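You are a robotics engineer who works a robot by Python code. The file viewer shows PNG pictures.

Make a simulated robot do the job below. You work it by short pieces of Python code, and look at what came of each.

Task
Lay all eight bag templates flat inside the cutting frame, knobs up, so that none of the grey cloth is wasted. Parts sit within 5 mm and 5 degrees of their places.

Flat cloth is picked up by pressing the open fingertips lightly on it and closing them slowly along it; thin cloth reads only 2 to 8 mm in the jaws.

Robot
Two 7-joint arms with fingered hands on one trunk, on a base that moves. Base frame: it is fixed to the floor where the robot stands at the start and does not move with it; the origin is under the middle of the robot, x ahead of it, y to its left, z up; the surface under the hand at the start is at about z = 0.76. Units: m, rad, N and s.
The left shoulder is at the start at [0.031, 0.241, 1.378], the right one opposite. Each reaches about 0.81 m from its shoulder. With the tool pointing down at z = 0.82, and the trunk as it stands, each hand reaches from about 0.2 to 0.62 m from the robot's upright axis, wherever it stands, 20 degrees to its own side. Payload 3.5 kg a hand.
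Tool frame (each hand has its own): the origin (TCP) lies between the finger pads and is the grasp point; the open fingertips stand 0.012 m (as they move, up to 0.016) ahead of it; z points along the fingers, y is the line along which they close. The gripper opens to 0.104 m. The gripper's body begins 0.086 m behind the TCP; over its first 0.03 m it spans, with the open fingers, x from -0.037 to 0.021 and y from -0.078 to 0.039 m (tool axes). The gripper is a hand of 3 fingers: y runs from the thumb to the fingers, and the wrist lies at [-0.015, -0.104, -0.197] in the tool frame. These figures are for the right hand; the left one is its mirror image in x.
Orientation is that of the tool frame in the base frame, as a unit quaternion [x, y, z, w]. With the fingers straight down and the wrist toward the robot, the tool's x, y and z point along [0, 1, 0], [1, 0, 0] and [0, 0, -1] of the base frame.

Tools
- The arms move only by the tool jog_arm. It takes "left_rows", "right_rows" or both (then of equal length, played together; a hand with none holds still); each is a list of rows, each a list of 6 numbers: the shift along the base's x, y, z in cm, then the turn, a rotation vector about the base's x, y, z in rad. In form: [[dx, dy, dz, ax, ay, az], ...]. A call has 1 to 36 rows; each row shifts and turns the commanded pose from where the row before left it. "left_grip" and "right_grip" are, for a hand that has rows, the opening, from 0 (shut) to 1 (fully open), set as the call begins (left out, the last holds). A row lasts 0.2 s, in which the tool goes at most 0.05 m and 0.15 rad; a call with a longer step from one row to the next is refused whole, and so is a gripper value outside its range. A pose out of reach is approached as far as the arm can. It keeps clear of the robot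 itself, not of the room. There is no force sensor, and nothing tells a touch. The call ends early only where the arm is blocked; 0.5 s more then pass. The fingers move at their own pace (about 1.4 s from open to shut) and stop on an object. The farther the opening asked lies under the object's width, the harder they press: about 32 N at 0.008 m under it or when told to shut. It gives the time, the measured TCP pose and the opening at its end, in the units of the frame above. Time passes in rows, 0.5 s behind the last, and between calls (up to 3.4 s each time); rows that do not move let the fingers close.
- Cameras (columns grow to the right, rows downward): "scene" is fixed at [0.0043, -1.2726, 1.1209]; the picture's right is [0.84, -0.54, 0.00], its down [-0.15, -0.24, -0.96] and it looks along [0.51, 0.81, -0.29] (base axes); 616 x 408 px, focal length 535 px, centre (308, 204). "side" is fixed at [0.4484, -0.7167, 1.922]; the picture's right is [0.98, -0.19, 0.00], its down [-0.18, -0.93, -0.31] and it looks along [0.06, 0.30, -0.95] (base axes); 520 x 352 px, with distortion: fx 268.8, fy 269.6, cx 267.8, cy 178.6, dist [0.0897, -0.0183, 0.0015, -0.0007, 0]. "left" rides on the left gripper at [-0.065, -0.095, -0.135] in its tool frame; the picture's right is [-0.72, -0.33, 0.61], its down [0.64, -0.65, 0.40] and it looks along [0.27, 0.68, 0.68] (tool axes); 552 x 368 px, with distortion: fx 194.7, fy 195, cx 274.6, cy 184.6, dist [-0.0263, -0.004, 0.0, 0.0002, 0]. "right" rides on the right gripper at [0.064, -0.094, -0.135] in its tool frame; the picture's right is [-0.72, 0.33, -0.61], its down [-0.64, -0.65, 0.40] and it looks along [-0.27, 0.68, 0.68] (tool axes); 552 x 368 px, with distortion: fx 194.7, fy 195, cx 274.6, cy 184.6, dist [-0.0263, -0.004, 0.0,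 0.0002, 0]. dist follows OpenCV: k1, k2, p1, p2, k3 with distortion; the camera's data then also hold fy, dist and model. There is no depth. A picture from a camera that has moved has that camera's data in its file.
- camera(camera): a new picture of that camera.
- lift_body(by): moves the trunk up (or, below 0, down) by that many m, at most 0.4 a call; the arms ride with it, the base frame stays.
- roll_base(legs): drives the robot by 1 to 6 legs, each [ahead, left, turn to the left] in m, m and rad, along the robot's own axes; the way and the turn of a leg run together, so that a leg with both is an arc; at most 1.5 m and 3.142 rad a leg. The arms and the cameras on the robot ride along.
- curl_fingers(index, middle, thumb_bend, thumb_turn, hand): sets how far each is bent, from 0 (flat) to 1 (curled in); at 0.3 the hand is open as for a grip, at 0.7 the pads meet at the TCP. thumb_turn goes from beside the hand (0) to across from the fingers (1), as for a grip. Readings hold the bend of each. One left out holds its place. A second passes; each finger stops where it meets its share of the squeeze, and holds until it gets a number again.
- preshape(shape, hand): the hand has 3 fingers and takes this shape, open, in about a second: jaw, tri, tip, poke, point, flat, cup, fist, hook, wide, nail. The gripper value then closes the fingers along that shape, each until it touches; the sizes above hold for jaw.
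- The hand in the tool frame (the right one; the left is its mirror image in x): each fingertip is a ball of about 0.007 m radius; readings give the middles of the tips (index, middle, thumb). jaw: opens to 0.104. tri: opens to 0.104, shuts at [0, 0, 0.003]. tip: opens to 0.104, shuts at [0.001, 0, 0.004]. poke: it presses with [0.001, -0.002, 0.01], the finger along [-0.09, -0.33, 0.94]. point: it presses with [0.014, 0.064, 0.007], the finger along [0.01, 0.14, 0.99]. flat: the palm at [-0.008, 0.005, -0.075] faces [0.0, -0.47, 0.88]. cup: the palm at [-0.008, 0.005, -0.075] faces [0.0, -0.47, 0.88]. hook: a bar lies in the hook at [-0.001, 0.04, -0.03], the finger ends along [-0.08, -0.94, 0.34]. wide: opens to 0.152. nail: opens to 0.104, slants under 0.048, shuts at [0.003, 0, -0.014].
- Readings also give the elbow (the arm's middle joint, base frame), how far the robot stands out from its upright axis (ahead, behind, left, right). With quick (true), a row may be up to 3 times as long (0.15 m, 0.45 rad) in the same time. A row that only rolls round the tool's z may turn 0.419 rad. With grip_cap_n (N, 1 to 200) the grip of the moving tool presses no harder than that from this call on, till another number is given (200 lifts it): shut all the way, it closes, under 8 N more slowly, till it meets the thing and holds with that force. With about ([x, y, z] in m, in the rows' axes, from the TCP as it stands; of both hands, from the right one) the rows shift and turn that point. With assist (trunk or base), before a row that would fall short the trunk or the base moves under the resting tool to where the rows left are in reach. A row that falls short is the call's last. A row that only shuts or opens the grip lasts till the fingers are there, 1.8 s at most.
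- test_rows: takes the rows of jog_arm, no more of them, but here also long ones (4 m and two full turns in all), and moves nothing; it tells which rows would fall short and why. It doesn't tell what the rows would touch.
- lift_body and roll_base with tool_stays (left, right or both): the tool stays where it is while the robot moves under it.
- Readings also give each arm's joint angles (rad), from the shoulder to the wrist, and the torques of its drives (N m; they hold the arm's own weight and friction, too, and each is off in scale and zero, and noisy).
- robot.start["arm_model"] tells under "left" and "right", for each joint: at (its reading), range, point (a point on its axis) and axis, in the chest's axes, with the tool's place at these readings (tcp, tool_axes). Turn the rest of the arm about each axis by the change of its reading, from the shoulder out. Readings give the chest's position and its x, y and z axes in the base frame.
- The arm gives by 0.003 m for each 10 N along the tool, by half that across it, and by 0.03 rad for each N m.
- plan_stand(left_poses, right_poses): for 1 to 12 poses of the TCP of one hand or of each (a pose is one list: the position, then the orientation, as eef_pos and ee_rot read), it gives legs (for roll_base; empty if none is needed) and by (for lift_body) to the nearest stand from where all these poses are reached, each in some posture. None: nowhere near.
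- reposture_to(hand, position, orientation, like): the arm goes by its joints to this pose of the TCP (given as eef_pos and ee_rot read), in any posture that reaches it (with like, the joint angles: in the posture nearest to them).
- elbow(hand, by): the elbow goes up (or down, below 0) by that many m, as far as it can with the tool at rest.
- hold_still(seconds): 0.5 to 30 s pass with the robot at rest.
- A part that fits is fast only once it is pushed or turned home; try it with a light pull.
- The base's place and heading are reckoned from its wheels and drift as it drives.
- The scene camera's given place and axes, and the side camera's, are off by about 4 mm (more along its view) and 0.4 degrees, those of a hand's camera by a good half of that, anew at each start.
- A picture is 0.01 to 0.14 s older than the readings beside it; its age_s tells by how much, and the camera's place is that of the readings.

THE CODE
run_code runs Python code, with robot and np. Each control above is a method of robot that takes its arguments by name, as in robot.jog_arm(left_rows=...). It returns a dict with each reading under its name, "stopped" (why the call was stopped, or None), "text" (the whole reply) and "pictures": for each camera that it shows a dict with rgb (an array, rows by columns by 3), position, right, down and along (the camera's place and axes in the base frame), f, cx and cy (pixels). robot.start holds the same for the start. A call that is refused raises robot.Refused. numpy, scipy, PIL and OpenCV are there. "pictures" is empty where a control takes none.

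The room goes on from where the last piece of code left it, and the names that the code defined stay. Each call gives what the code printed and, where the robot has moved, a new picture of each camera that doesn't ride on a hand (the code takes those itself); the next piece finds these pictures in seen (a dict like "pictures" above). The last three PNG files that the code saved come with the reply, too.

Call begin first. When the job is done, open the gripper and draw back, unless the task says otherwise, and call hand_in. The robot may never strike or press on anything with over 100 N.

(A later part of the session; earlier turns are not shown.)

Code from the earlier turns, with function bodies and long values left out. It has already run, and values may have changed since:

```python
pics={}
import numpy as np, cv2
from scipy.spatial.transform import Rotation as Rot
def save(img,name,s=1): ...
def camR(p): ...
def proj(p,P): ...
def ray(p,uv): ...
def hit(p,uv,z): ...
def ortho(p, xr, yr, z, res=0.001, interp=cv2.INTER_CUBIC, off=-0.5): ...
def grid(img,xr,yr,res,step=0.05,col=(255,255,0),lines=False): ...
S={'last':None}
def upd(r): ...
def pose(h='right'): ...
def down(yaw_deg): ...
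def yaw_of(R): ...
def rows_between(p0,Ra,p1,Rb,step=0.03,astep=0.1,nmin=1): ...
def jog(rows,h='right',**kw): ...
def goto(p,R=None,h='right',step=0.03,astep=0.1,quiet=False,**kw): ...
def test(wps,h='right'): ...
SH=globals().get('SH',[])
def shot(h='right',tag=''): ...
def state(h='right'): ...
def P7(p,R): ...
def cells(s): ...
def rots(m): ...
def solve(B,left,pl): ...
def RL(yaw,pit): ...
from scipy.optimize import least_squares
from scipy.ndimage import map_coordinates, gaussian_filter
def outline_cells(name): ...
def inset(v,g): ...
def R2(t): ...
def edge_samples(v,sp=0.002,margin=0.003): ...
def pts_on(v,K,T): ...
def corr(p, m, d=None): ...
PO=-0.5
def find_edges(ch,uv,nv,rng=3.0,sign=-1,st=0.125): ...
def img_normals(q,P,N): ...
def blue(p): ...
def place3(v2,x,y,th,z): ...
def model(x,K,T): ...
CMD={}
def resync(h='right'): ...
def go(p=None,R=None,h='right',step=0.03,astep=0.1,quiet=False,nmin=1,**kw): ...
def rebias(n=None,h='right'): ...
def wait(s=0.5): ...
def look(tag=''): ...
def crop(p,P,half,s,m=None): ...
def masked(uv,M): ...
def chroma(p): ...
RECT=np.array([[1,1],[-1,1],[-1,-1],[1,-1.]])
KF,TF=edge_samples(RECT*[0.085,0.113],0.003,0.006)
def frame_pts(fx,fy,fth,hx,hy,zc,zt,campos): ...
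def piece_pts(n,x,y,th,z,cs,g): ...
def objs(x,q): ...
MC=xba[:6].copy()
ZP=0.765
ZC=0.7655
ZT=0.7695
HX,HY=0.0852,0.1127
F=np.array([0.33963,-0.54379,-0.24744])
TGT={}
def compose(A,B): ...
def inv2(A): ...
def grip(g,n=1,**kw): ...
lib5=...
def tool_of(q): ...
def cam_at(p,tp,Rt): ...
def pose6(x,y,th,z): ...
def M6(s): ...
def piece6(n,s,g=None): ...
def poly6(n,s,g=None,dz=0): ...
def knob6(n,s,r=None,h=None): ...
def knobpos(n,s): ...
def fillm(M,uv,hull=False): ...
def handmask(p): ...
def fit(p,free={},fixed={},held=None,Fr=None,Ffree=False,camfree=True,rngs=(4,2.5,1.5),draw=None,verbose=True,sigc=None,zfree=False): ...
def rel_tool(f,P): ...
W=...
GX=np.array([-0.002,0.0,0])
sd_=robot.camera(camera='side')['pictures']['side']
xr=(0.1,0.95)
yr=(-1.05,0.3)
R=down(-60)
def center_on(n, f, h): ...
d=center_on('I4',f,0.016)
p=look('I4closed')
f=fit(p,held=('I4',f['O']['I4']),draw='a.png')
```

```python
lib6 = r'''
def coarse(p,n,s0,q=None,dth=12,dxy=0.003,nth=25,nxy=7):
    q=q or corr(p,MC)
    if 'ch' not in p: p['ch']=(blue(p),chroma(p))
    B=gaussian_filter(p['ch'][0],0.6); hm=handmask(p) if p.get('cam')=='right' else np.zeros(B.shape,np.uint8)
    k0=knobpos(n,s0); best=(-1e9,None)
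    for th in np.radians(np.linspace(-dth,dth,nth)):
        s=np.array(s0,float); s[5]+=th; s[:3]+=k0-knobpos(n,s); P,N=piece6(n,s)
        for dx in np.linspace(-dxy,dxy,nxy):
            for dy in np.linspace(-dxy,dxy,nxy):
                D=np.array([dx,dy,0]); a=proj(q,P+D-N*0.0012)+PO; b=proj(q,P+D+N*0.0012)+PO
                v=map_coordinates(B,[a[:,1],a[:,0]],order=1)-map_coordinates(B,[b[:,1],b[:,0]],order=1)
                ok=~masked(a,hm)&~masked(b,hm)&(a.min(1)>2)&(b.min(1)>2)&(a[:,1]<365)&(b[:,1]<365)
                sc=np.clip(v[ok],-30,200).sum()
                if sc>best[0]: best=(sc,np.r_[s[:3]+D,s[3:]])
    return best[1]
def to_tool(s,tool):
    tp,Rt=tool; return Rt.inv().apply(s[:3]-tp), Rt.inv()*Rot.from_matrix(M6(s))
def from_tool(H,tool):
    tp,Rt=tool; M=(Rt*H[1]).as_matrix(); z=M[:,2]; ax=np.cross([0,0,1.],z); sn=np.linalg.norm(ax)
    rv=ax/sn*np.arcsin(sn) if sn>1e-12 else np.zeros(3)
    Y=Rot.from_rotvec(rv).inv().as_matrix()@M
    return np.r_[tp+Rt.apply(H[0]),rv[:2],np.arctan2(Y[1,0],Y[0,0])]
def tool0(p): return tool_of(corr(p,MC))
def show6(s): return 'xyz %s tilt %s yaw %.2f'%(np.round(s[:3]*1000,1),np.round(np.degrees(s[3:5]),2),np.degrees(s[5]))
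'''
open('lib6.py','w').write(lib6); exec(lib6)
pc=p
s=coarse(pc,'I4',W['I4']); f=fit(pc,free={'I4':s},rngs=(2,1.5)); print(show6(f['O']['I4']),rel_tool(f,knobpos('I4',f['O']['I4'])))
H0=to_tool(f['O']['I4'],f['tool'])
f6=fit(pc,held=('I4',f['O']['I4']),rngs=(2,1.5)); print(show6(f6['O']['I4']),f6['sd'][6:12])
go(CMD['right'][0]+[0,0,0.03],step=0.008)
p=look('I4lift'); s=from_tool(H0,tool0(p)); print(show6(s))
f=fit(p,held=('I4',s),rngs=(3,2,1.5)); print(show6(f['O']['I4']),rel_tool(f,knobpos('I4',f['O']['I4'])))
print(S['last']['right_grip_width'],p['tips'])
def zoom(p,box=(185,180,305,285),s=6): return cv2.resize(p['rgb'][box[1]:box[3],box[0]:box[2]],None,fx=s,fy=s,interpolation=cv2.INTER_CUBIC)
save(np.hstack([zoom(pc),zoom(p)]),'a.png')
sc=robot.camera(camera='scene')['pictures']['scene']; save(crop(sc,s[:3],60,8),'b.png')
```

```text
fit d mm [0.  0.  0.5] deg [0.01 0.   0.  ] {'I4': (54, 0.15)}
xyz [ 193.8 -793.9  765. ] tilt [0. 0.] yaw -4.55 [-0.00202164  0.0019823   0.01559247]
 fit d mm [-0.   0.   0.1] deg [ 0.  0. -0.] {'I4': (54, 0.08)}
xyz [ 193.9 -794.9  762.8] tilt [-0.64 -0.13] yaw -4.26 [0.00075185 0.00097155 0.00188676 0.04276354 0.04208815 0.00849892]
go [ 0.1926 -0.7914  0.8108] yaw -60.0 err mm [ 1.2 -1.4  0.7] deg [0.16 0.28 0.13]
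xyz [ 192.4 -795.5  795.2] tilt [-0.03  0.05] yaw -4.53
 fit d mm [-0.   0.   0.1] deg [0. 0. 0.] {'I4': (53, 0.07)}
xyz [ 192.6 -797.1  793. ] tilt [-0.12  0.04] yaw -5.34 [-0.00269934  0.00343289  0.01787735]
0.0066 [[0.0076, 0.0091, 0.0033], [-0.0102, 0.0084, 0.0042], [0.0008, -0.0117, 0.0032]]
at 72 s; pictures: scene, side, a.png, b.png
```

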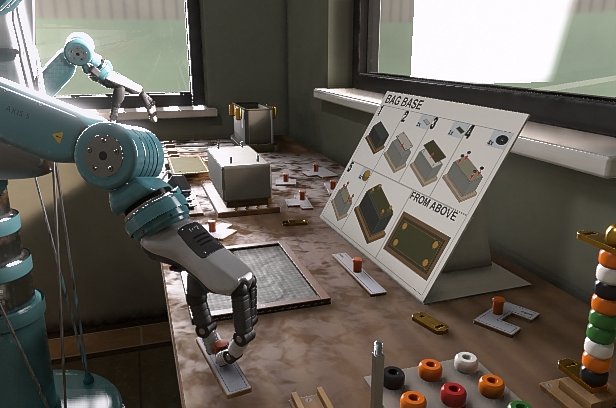

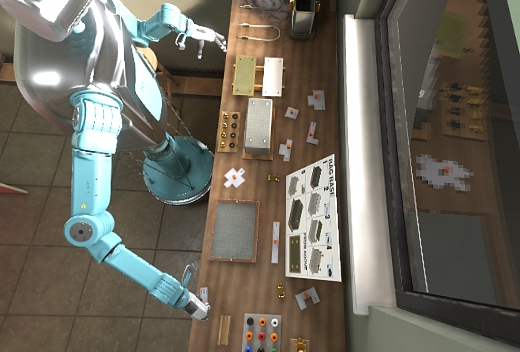

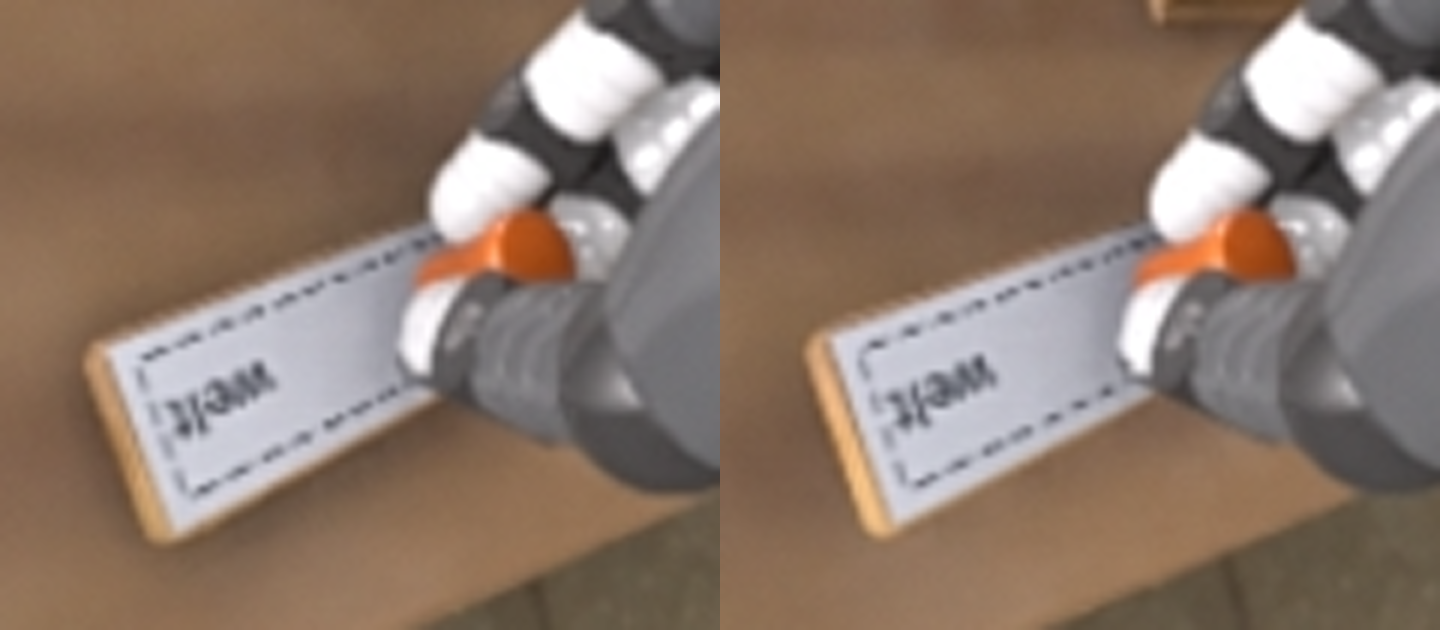

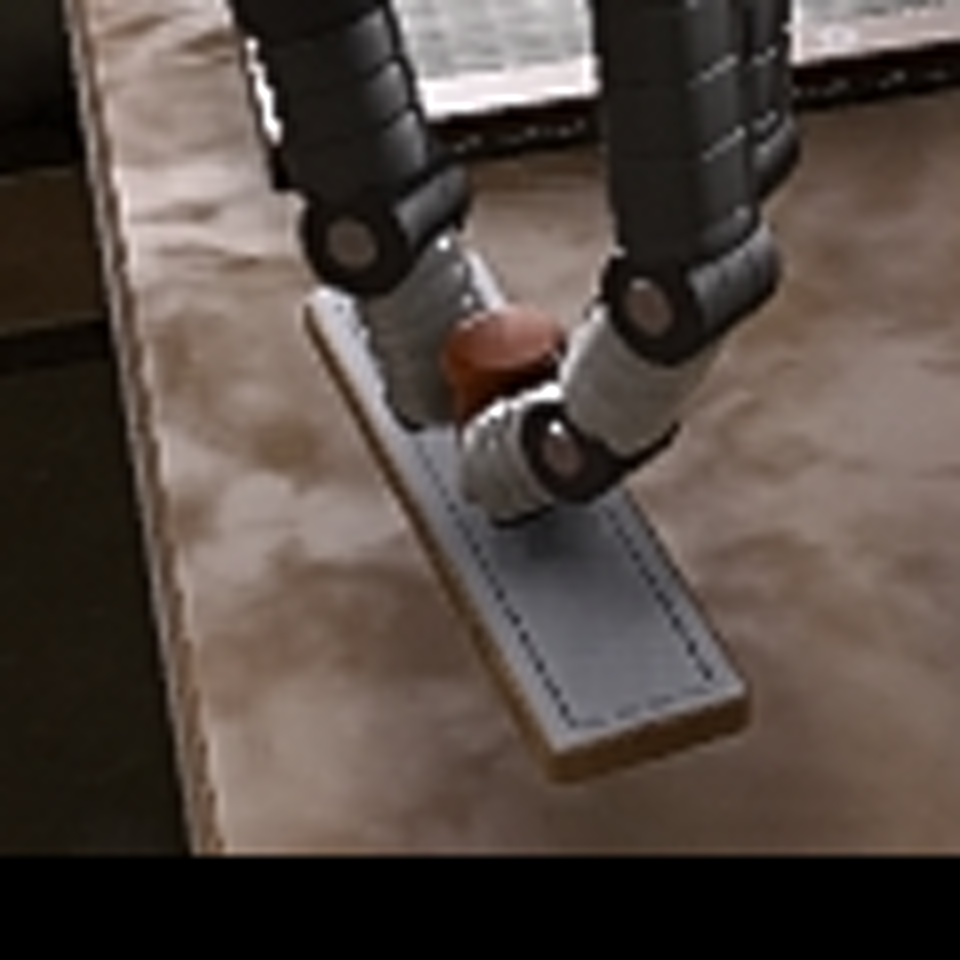

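```python
lib5=lib5.replace("[0.01,0.01,0.004,0.05,0.05,0.2]","list(HSIG)"); open('lib5.py','w').write(lib5); exec(lib5)
HSIG=[0.01,0.01,0.0004,0.012,0.012,0.2]
TH=0.0055; ZPL=ZC+TH
PL={}   # placed pieces, in frame coordinates
lib7 = r'''
def wrap(a): return (a+np.pi)%(2*np.pi)-np.pi
def world6(P2,z=None): w=compose(F,P2); return pose6(w[0],w[1],w[2],ZPL if z is None else z)
def inframe(s): r=compose(inv2(F),np.r_[s[:2],s[5]]); r[2]=wrap(r[2]); return r
def placed6(): return {n:world6(v) for n,v in PL.items()}
def fmt(e): return '(%.2f, %.2f mm, %.2f deg)'%(e[0]*1000,e[1]*1000,np.degrees(e[2]))
def err_of(s,T): e=inframe(s)-T; e[2]=wrap(e[2]); return e
HELD={}
def hand_for(T,dz):
    # tool pose (upright) that puts the held piece at frame pose T, dz over its seat
    H=HELD['H']; w=world6(T,ZPL+dz)
    s=from_tool(H,(np.zeros(3),down(0))); y=np.degrees(w[5]-s[5]); y=(y+180)%360-180; R=down(y)
    return w[:3]-R.apply(H[0]),R
def measure(draw=None,verbose=True,rngs=(4,2.5,1.5)):
    n=HELD['n']; p=look(n+'_held')
    f=fit(p,fixed=placed6(),held=(n,from_tool(HELD['H'],tool0(p))),Fr=F,verbose=False,rngs=rngs)
    s=from_tool(HELD['H'],f['tool']); s1=f['O'][n]; s[[0,1,5]]=s1[[0,1,5]]
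    Hn=to_tool(s,f['tool'])
    f=fit(p,fixed=placed6(),held=(n,s),Fr=F,draw=draw,verbose=verbose,rngs=(3,2,1.5))
    HELD['H']=Hn; HELD['f']=f; HELD['p']=p
    s=f['O'][n]; print('  piece err',fmt(err_of(s,TGT[n])),'over seat %.1f'%((s[2]-ZPL)*1000),'tilt',np.round(np.degrees(s[3:5]),2),'knob in tool',np.round(rel_tool(f,knobpos(n,s))*1000,1),'tool-cmd',np.round((f['tool'][0]-CMD['right'][0])*1000,1))
    return f
def correct(f,T,dz,gain=1.0,**kw):
    n=HELD['n']; s=f['O'][n]; w=world6(T,ZPL+dz); tp,Rt=f['tool']
    dth=wrap(w[5]-s[5]); Q=Rot.from_euler('z',dth); tp2=w[:3]+Q.apply(tp-s[:3])
    d=tp2-tp; d[:2]*=gain
    return go(CMD['right'][0]+d,Rot.from_euler('z',dth*gain)*CMD['right'][1],quiet=True,**kw)
'''
open('lib7.py','w').write(lib7); exec(lib7)
f=fit(p,held=('I4',from_tool(H0,tool0(p))),rngs=(3,2,1.5))
HELD.update(n='I4',H=to_tool(f['O']['I4'],f['tool']))
T=TGT['I4']+[-0.004,-0.004,0]
tp,R=hand_for(T,0.03); print(tp,yaw_of(R))
go(CMD['right'][0]+[0,0,0.02]); go(np.r_[tp[:2],0.83],R,step=0.025)
go(tp,R,step=0.01)
f=measure()
correct(f,T,0.008,step=0.008); f=measure(draw='a.png')
```

```text
fit d mm [-0.   0.   0.4] deg [ 0.01 -0.    0.  ] {'I4': (53, 0.12)}
[ 0.41759806 -0.50605035  0.81710729] -68.3879696295027
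go [ 0.1926 -0.7914  0.8308] yaw -60.0 err mm [ 0.1 -2.  -0.5] deg [0.13 0.39 0.13]
go [ 0.4176 -0.5061  0.83  ] yaw -68.4 err mm [ 0.2 -2.3 -2. ] deg [0.07 0.25 0.06]
go [ 0.4176 -0.5061  0.8171] yaw -68.4 err mm [ 0.  -0.6 -1.1] deg [0.18 0.27 0.18]
 fit d mm [0.7 0.4 0.2] deg [-0.06  0.03  0.08] {'I4': (54, 0.13), 'F': (101, 0.12)}
  piece err (-4.35, -3.84 mm, -1.45 deg) over seat 29.6 tilt [-0.19  0.  ] knob in tool [-2.5  2.5 16.1] tool-cmd [-0.1 -0.1 -0.4]
 fit d mm [-0.1  0.1  0.7] deg [-0.05  0.09  0.1 ] {'I4': (54, 0.1), 'F': (101, 0.18)}
  piece err (-4.13, -3.76 mm, -0.35 deg) over seat 7.7 tilt [-0.14  0.15] knob in tool [-2.6  2.4 16.1] tool-cmd [ 0.   0.2 -0.7]
at 79 s; pictures: scene, side, a.png
```

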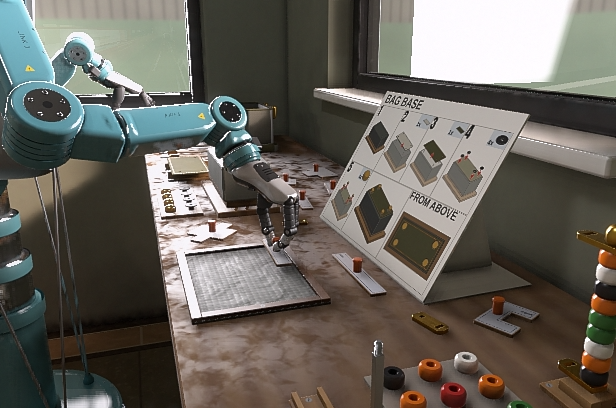

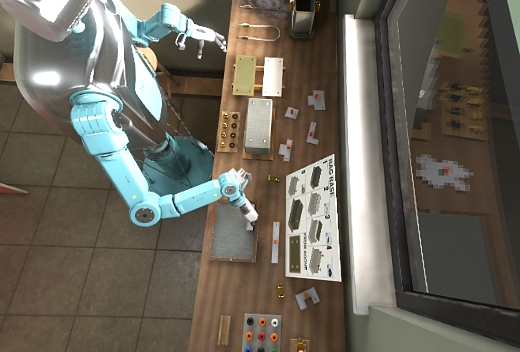

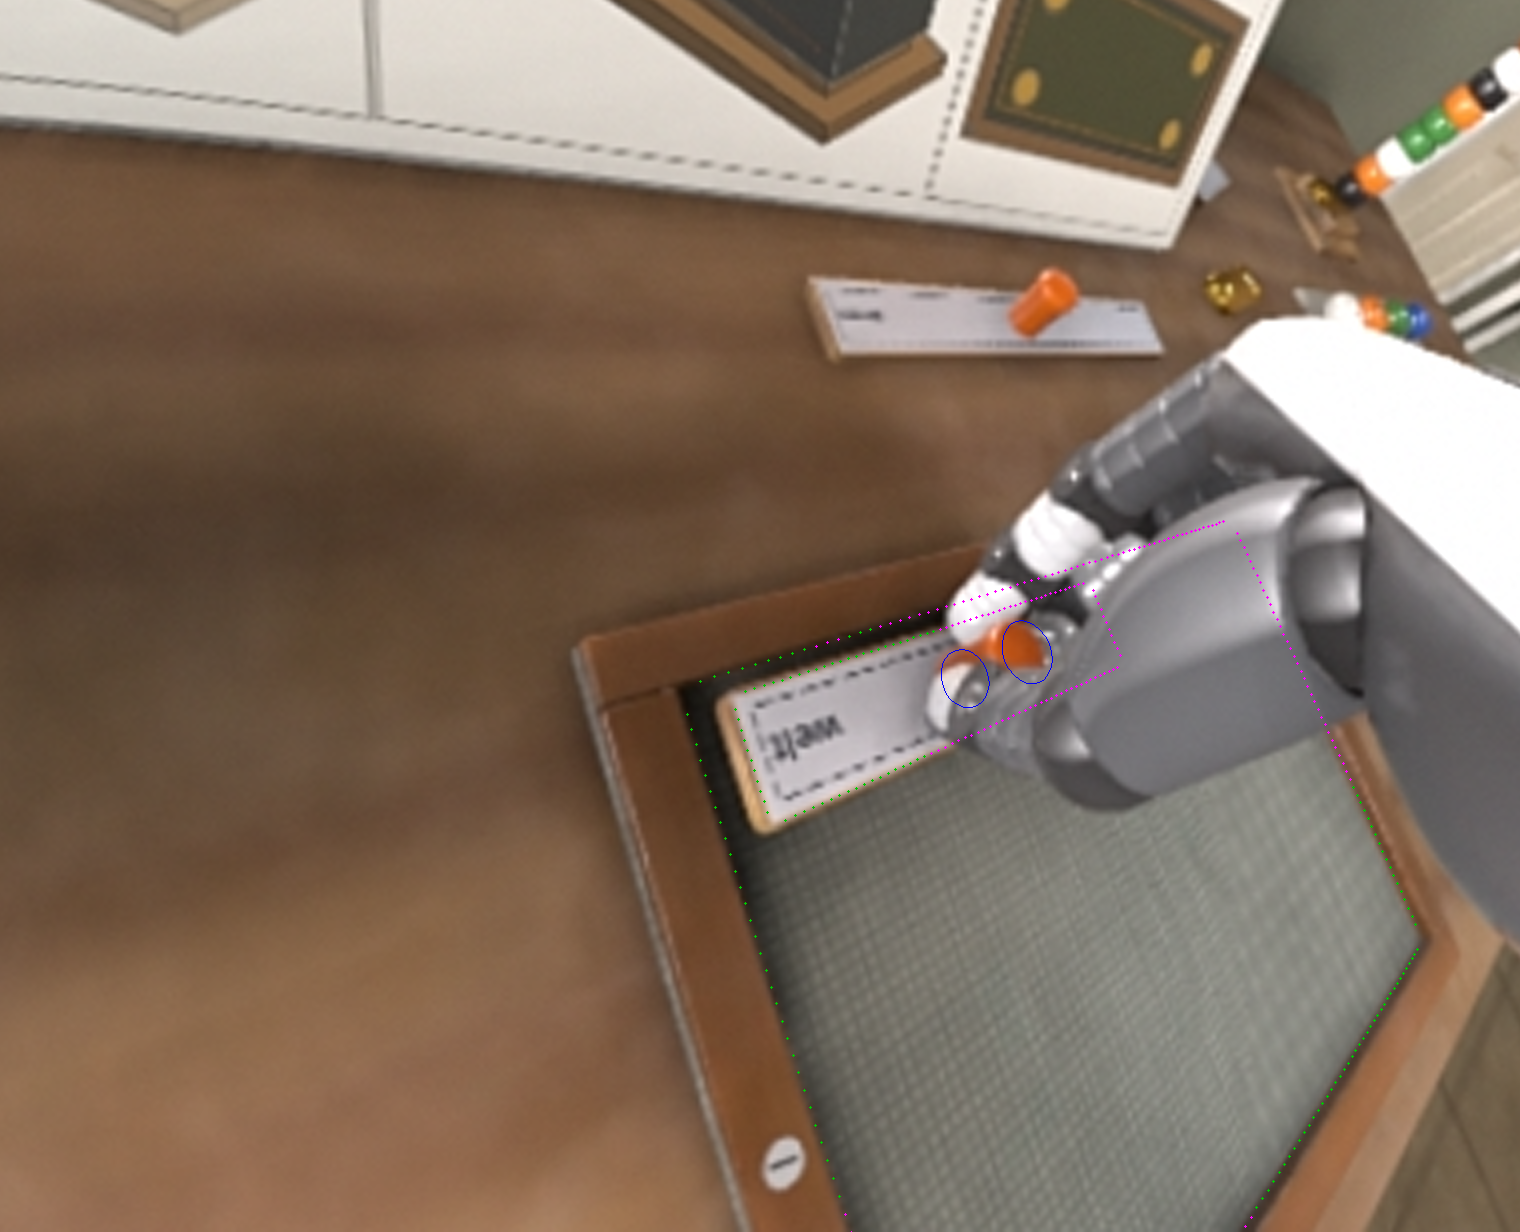

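```python
correct(f,T,0.002,step=0.004); f=measure()
T=TGT['I4']+[0.0003,0.0003,0]
correct(f,T,0.0015,step=0.003); f=measure()
correct(f,T,0.0005,step=0.003); f=measure(draw='a.png')
```

```text
fit d mm [-0.3  1.7  0.1] deg [ 0.02  0.04 -0.07] {'I4': (56, 0.1), 'F': (81, 0.2)}
  piece err (-4.49, -2.26 mm, 2.88 deg) over seat 3.2 tilt [-0.15  0.01] knob in tool [-0.7 -0.3 16. ] tool-cmd [-0.7 -1.3  0.5]
 fit d mm [ 0.   1.1 -0.4] deg [0.02 0.01 0.01] {'I4': (56, 0.19), 'F': (62, 0.18)}
  piece err (-0.10, 1.20 mm, 1.31 deg) over seat 0.4 tilt [-0.06  0.08] knob in tool [-0.3 -0.4 16. ] tool-cmd [-1.2 -0.5 -0.6]
 fit d mm [-0.2  1.5 -0.2] deg [ 0.01  0.04 -0.01] {'I4': (57, 0.15), 'F': (63, 0.16)}
  piece err (0.75, 0.04 mm, -0.36 deg) over seat 0.6 tilt [-0.13  0.09] knob in tool [-0.3 -0.3 16.1] tool-cmd [-0.9 -0.8 -0.4]
at 83 s; pictures: scene, side, a.png
```

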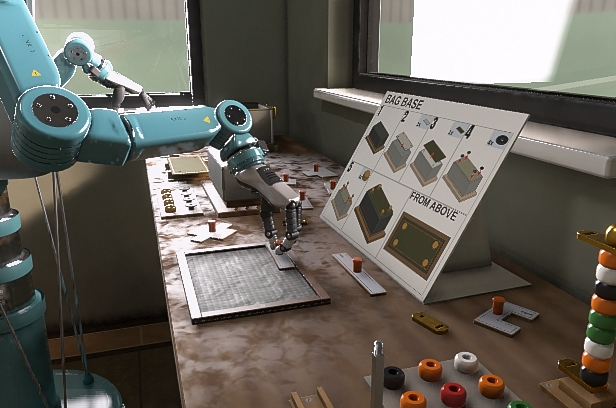

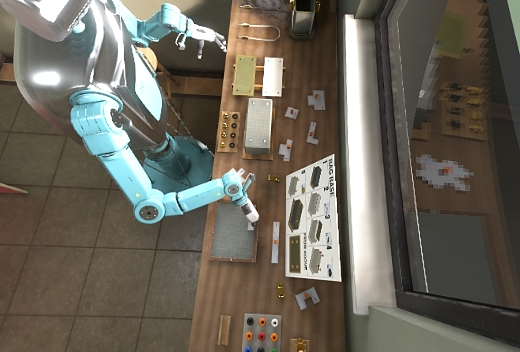

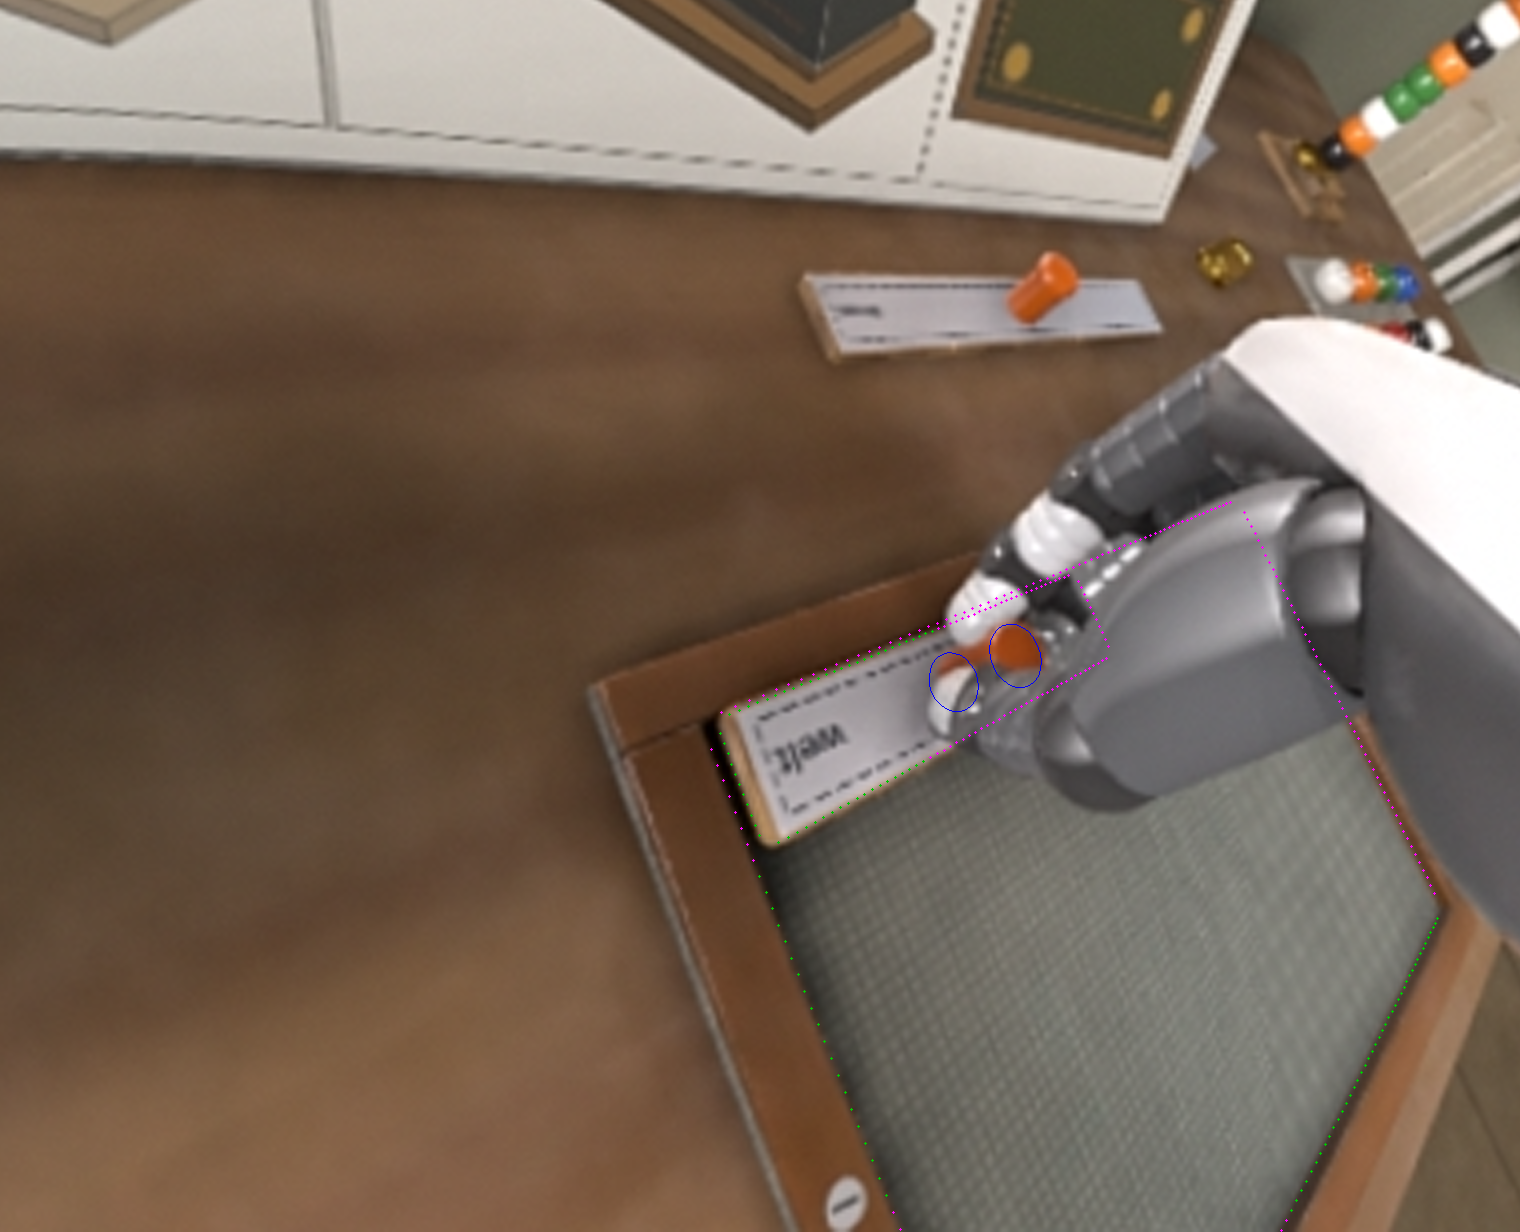

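```python
def blue(p):
    a=np.asarray(p['rgb']).astype(float); return gaussian_filter(2*a[...,2]-a[...,0],0.5)
for p in SH: p.pop('ch',None)
hs=[p for p in SH if p['tag'] in('I4closed','I4lift','I4_held')]
Hc=H0
for p in hs:
    s=coarse(p,'I4',from_tool(H0,tool0(p)),dth=6,nth=13,dxy=0.002,nxy=5)
    f=fit(p,held=('I4',s),Fr=F if p['tag']=='I4_held' else None,rngs=(2.5,2,1.5))
    s=f['O']['I4']; print(p['tag'],fmt(err_of(s,TGT['I4'])),'seat %.1f'%((s[2]-ZPL)*1000),'yaw in hand %.2f'%(np.degrees(s[5])-yaw_of(f['tool'][1])),np.round(rel_tool(f,knobpos('I4',s))*1000,1),p['tips'])
save(np.vstack([np.hstack([zoom(p,s=4) for p in hs[:4]]),np.hstack([zoom(p,s=4) for p in hs[3:7]])]),'a.png')
sc=robot.camera(camera='scene')['pictures']['scene']; save(crop(sc,s[:3],40,12),'b.png')
```

```text
fit d mm [0.  0.  0.5] deg [ 0.01 -0.    0.  ] {'I4': (54, 0.18)}
I4closed (-150.05, -334.54 mm, 9.57 deg) seat -6.6 yaw in hand 55.20 [-2.2  2.3 16.3] [[0.0076, 0.0091, 0.0033], [-0.0102, 0.0084, 0.0042], [0.0008, -0.0117, 0.0032]]
 fit d mm [0.  0.  0.4] deg [ 0.01 -0.    0.  ] {'I4': (53, 0.14)}
I4lift (-150.87, -336.91 mm, 8.52 deg) seat 24.0 yaw in hand 54.13 [-2.5  2.7 16.2] [[0.0076, 0.0091, 0.0033], [-0.0102, 0.0084, 0.0042], [0.0008, -0.0117, 0.0032]]
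 fit d mm [0.7 0.4 0.4] deg [-0.04  0.    0.08] {'I4': (53, 0.23), 'F': (101, 0.12)}
I4_held (-4.69, -3.77 mm, -1.96 deg) seat 29.8 yaw in hand 52.01 [-2.8  2.2 16.2] [[0.0063, 0.0089, 0.0043], [-0.0102, 0.0084, 0.0042], [0.0, -0.011, 0.0036]]
 fit d mm [-0.1  0.2  0.9] deg [-0.03  0.06  0.11] {'I4': (54, 0.17), 'F': (107, 0.17)}
I4_held (-4.44, -3.90 mm, -0.81 deg) seat 7.3 yaw in hand 52.06 [-2.9  2.4 16.6] [[0.0063, 0.0089, 0.0043], [-0.0102, 0.0084, 0.0042], [0.0, -0.011, 0.0036]]
 fit d mm [-0.2  2.2  0.2] deg [ 0.01  0.03 -0.05] {'I4': (52, 0.13), 'F': (88, 0.16)}
I4_held (-4.65, -5.48 mm, 2.32 deg) seat 3.5 yaw in hand 54.76 [-3.1  2.5 15.9] [[0.0063, 0.0089, 0.0043], [-0.0114, 0.0084, 0.0043], [0.0002, -0.012, 0.0027]]
 fit d mm [ 0.3  1.2 -0.1] deg [ 0.03 -0.01  0.01] {'I4': (53, 0.17), 'F': (63, 0.19)}
I4_held (-0.42, -2.25 mm, 0.33 deg) seat 1.2 yaw in hand 55.43 [-2.8  2.3 15.6] [[0.0058, 0.0084, 0.0036], [-0.0114, 0.0084, 0.0043], [0.0002, -0.012, 0.0027]]
 fit d mm [0.  1.6 0.1] deg [0.02 0.03 0.01] {'I4': (53, 0.17), 'F': (68, 0.17)}
I4_held (0.61, -3.38 mm, -0.87 deg) seat 1.2 yaw in hand 55.68 [-2.5  2.5 15.8] [[0.0061, 0.0076, 0.0025], [-0.0105, 0.0087, 0.0039], [0.0002, -0.012, 0.0027]]
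at 83 s; pictures: a.png, b.png
```

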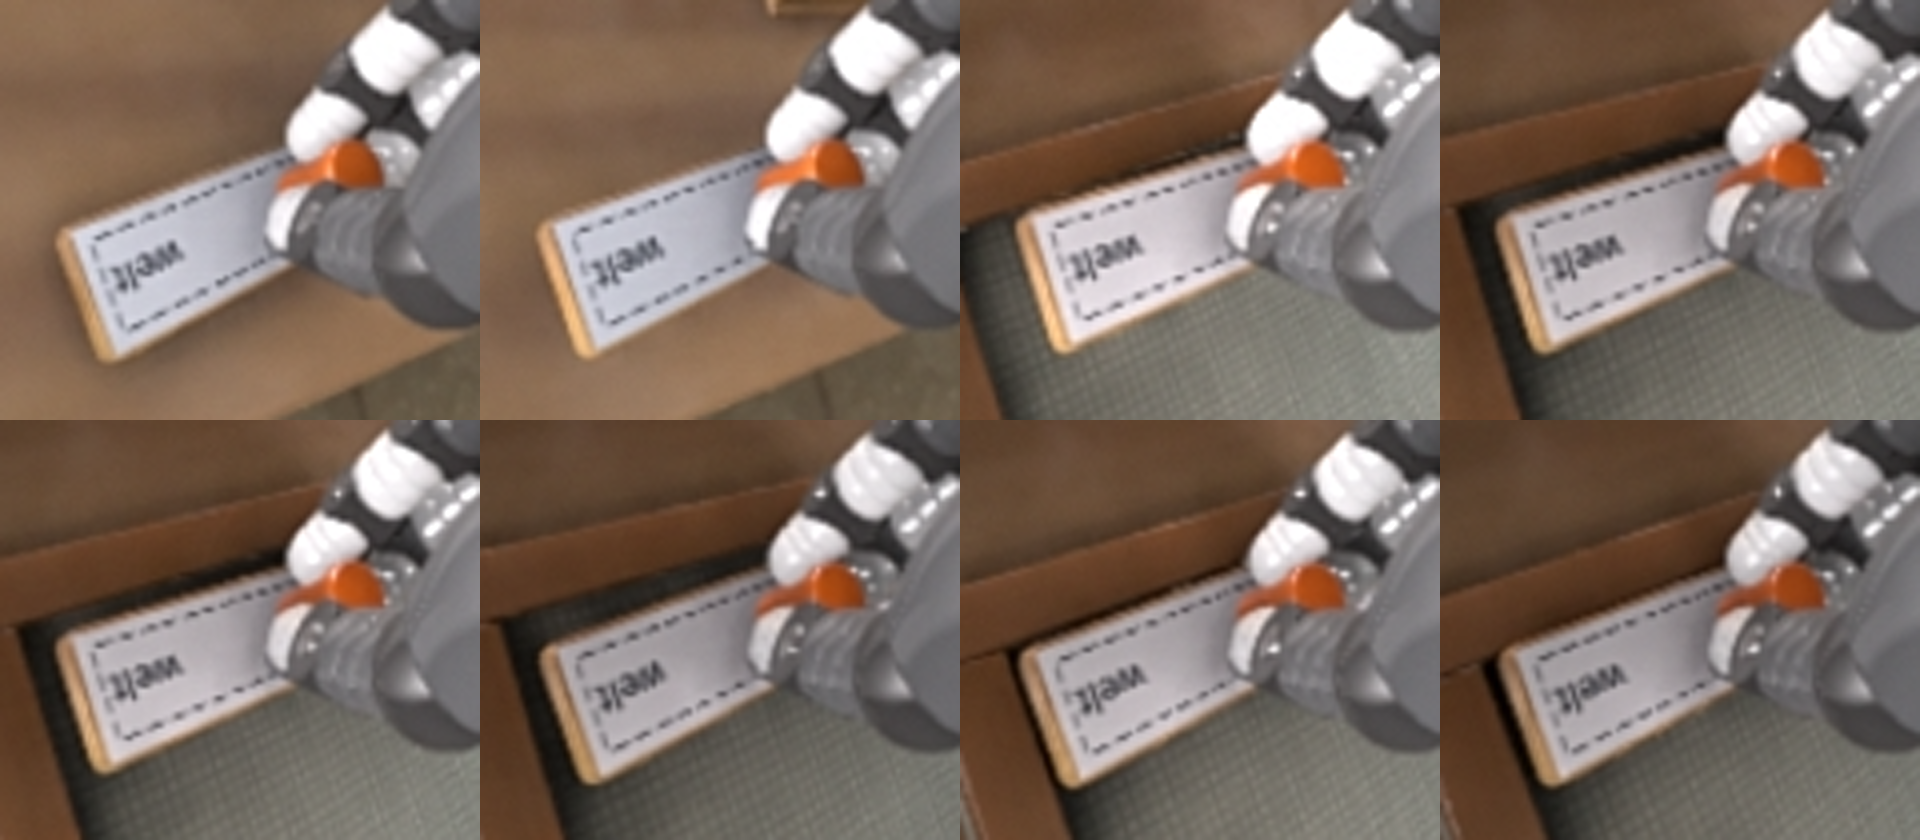

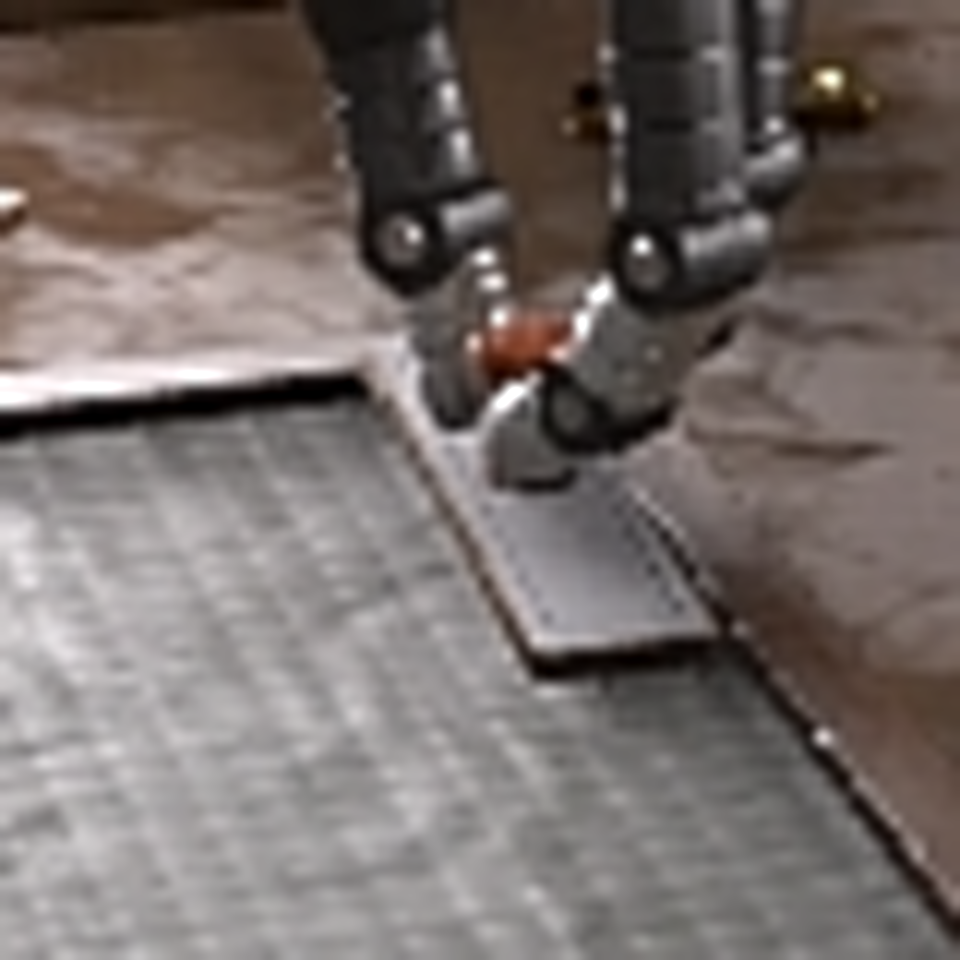

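```python
def scene(): 
    p=dict(robot.camera(camera='scene')['pictures']['scene']); p['cam']='scene'; return p
HELD['H']=to_tool(f['O']['I4'],f['tool'])
exps=[]
def rec(tag):
    p=look(tag); p['sc']=scene(); exps.append(p)
    s=coarse(p,'I4',from_tool(H0,tool0(p)),dth=6,nth=13,dxy=0.002,nxy=3)
    f=fit(p,held=('I4',s),Fr=F,rngs=(2.5,2,1.5),verbose=False); s=f['O']['I4']
    print(tag,fmt(err_of(s,TGT['I4'])),'seat %.1f'%((s[2]-ZPL)*1000),'yaw in hand %.2f'%(np.degrees(s[5])-yaw_of(f['tool'][1])),np.round(rel_tool(f,knobpos('I4',s))*1000,1),'tool z %.4f'%f['tool'][0][2],S['last']['right_joint torques'])
    return f
f=rec('down')
c0=CMD['right'][0].copy(); off=np.r_[R2(F[2])@[-0.003,0],0]
go(c0+off+[0,0,0.003],quiet=True); f=rec('up3')
go(c0+off+[0,0,0.010],quiet=True); f=rec('up10')
wait(4); f=rec('up10 wait')
save(np.vstack([np.hstack([zoom(p,s=4) for p in exps]),np.hstack([crop(p['sc'],[0.42,-0.51,0.78],30,8) for p in exps])]),'a.png')
```

```text
down (0.45, -3.24 mm, -1.01 deg) seat 1.2 yaw in hand 55.55 [-2.6  2.4 15.7] tool z 0.7879 [6.32, 8.69, 4.65, 3.39, -0.53, 0.09, 0.02]
up3 (-1.94, -1.99 mm, -1.31 deg) seat 4.5 yaw in hand 55.19 [-2.8  2.2 15.6] tool z 0.7911 [6.8, 8.95, 4.59, 3.37, -0.55, 0.1, 0.0]
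up10 (-2.19, -2.43 mm, -3.11 deg) seat 11.4 yaw in hand 53.42 [-2.   1.7 15.5] tool z 0.7979 [6.4, 8.71, 4.7, 3.39, -0.55, 0.1, 0.03]
up10 wait (-2.31, -2.91 mm, -3.24 deg) seat 11.3 yaw in hand 53.31 [-2.3  2.  15.4] tool z 0.7978 [6.37, 8.84, 4.71, 3.38, -0.55, 0.11, 0.02]
at 90 s; pictures: scene, side, a.png
```

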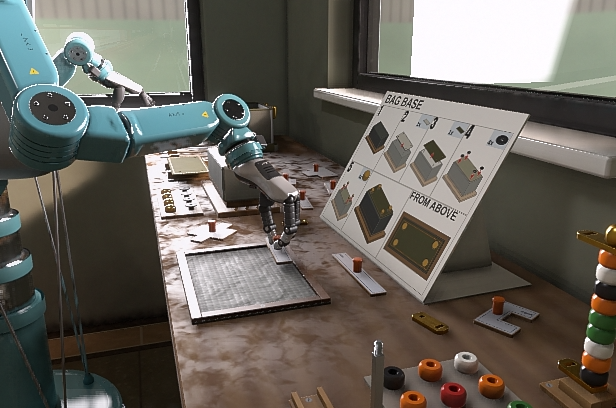

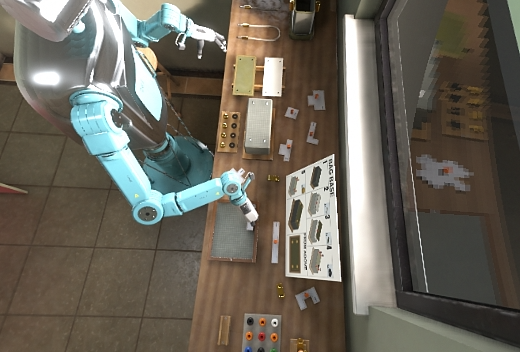

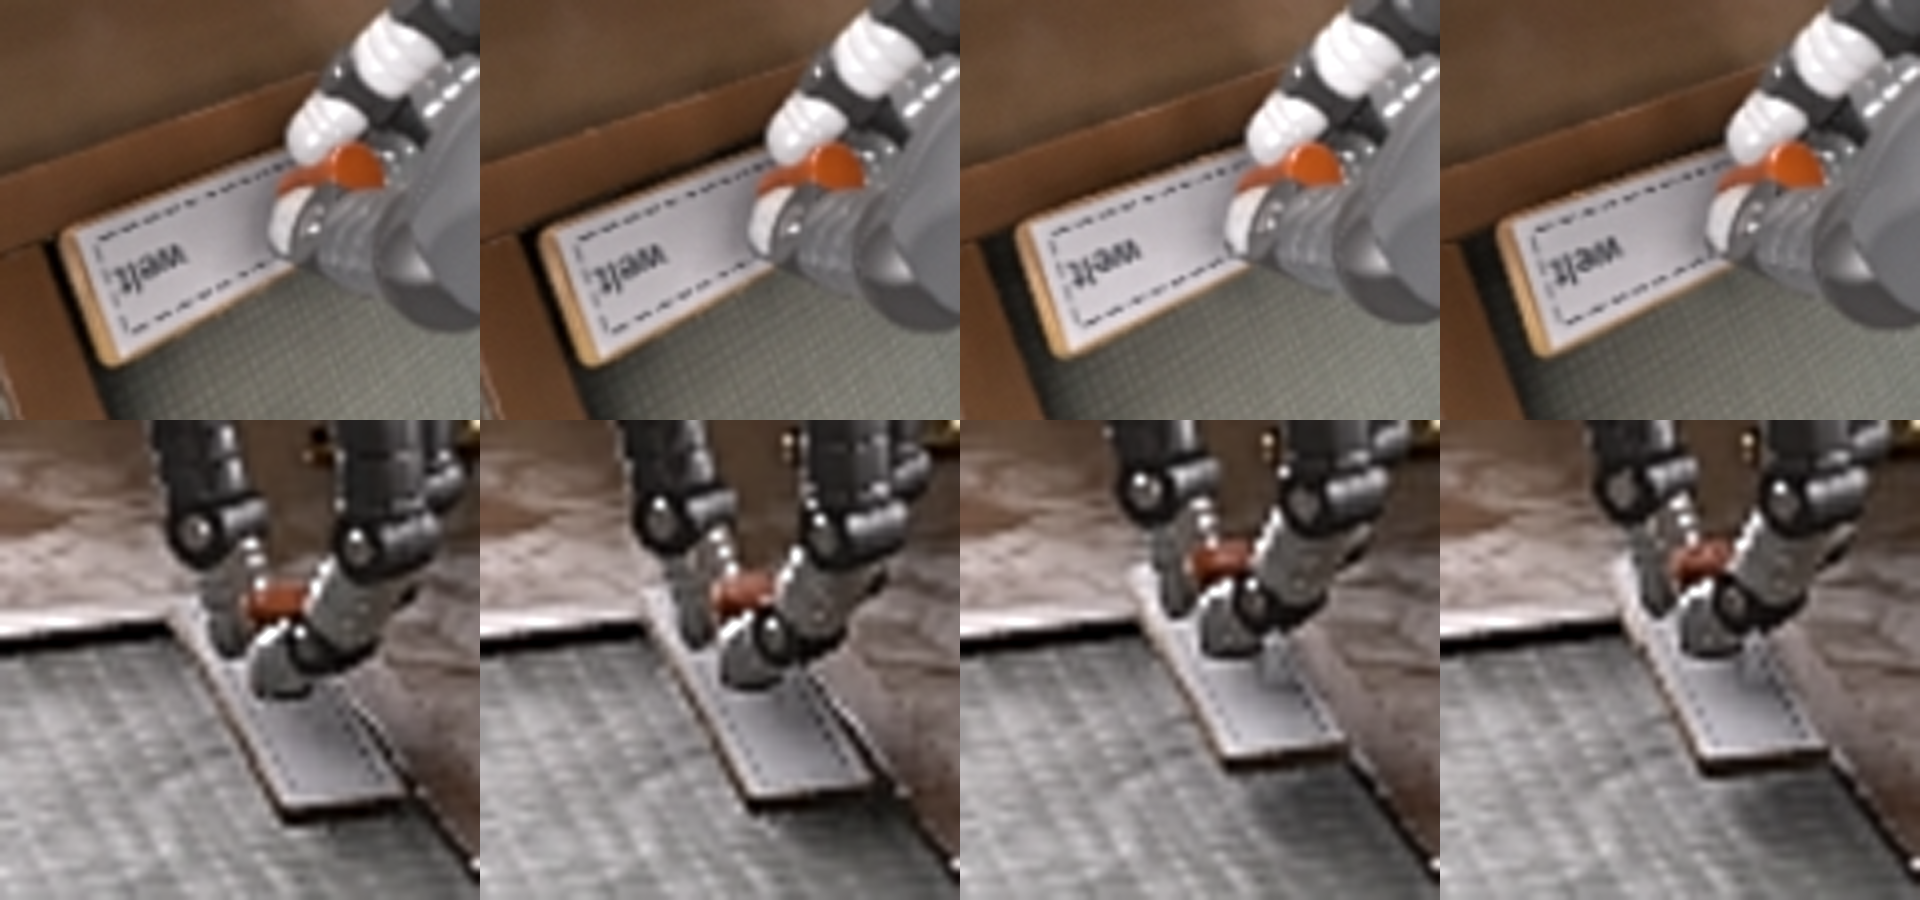

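```python
F0=F.copy()
# calibrate the scene camera on the start picture
ps=dict(pics['scene']); ps['tcp']=np.array([0.35,-0.55,0.77])
W0={'I4':pose6(0.22542,-0.74356,0.0027,ZP),'I6':pose6(0.50022,-0.62652,-0.24842,ZP),'cross':pose6(0.37595,-0.31723,0.58589,ZP)}
def lum(p): return gaussian_filter(np.asarray(p['rgb']).astype(float).mean(2),0.4)
def overlay(q,Ps,center,half=70,s=8):
    u,v=np.round(proj(q,np.array([center]))[0]).astype(int)
    im=cv2.resize(np.pad(q['rgb'],((200,200),(200,200),(0,0)))[v+200-half:v+200+half,u+200-half:u+200+half],None,fx=s,fy=s,interpolation=cv2.INTER_CUBIC)
    for P,col in Ps:
        uv=(proj(q,P)-[u-half,v-half])*s
        for a in uv:
            if abs(a).max()<5000: cv2.circle(im,(int(round(a[0]-0.5)),int(round(a[1]-0.5))),1,col,-1)
    return im
def rim(F_,z,dx=0):
    P,N=pts_on(RECT*[HX+dx,HY+dx],KF,TF); return place3(P,*F_,z),place3(N,0,0,F_[2],0)
xs=np.zeros(6); Bs=blue(ps); Ls=lum(ps)
for rng in (5,3,2,1.5):
    q=corr(ps,np.zeros(6),xs); ob=[]
    for n in ('I4','I6'):
        P,N=piece6(n,W0[n]); uv,nv=img_normals(q,P,N); e,g,ok=find_edges(Bs,uv,nv,rng); ok&=g>20; ob.append((P[ok],e[ok],nv[ok]))
    P,N=rim(F0,ZC); uv,nv=img_normals(q,P,N); e,g,ok=find_edges(Ls,uv,nv,rng); ok&=(g>15)&(((q['position']-P)*N).sum(1)<0); ob.append((P[ok],e[ok],nv[ok]))
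    def res(x):
        q=corr(ps,np.zeros(6),x); return np.concatenate([((proj(q,P)-e)*nv).sum(1)/0.6 for P,e,nv in ob]+[x/np.r_[[0.007]*3,[0.007]*3]])
    s_=least_squares(res,xs,loss='cauchy',f_scale=0.7,x_scale=1e-3); xs=s_.x; print(np.round(xs*1000,2),[len(o[0]) for o in ob],np.median(np.abs(s_.fun))*0.6)
SC=corr(ps,np.zeros(6),xs)
Ps=[(piece6(n,W0[n])[0],(0,255,0)) for n in W0]+[(rim(F0,ZC)[0],(0,255,255)),(rim(F0,ZT)[0],(255,0,255))]+[(poly6(n,W0[n],0.0008,-TH),(255,255,0)) for n in ('I4','I6')]
save(np.hstack([overlay(SC,Ps,[0.27,-0.66,0.765],80,6),overlay(SC,Ps,[0.45,-0.58,0.765],80,6)]),'a.png')
```

```text
[-2.18 11.09 -2.08  4.7  -0.29  3.78] [114, 176, 123] 0.11651648533153747
[-2.28 11.24 -2.09  4.84 -0.21  4.26] [114, 170, 123] 0.09738636854069319
[-2.2  11.33 -2.14  4.9  -0.29  4.12] [113, 169, 123] 0.09070660707342337
[-2.21 11.33 -2.13  4.9  -0.27  4.13] [113, 167, 123] 0.09030229789441098
at 90 s; pictures: a.png
```

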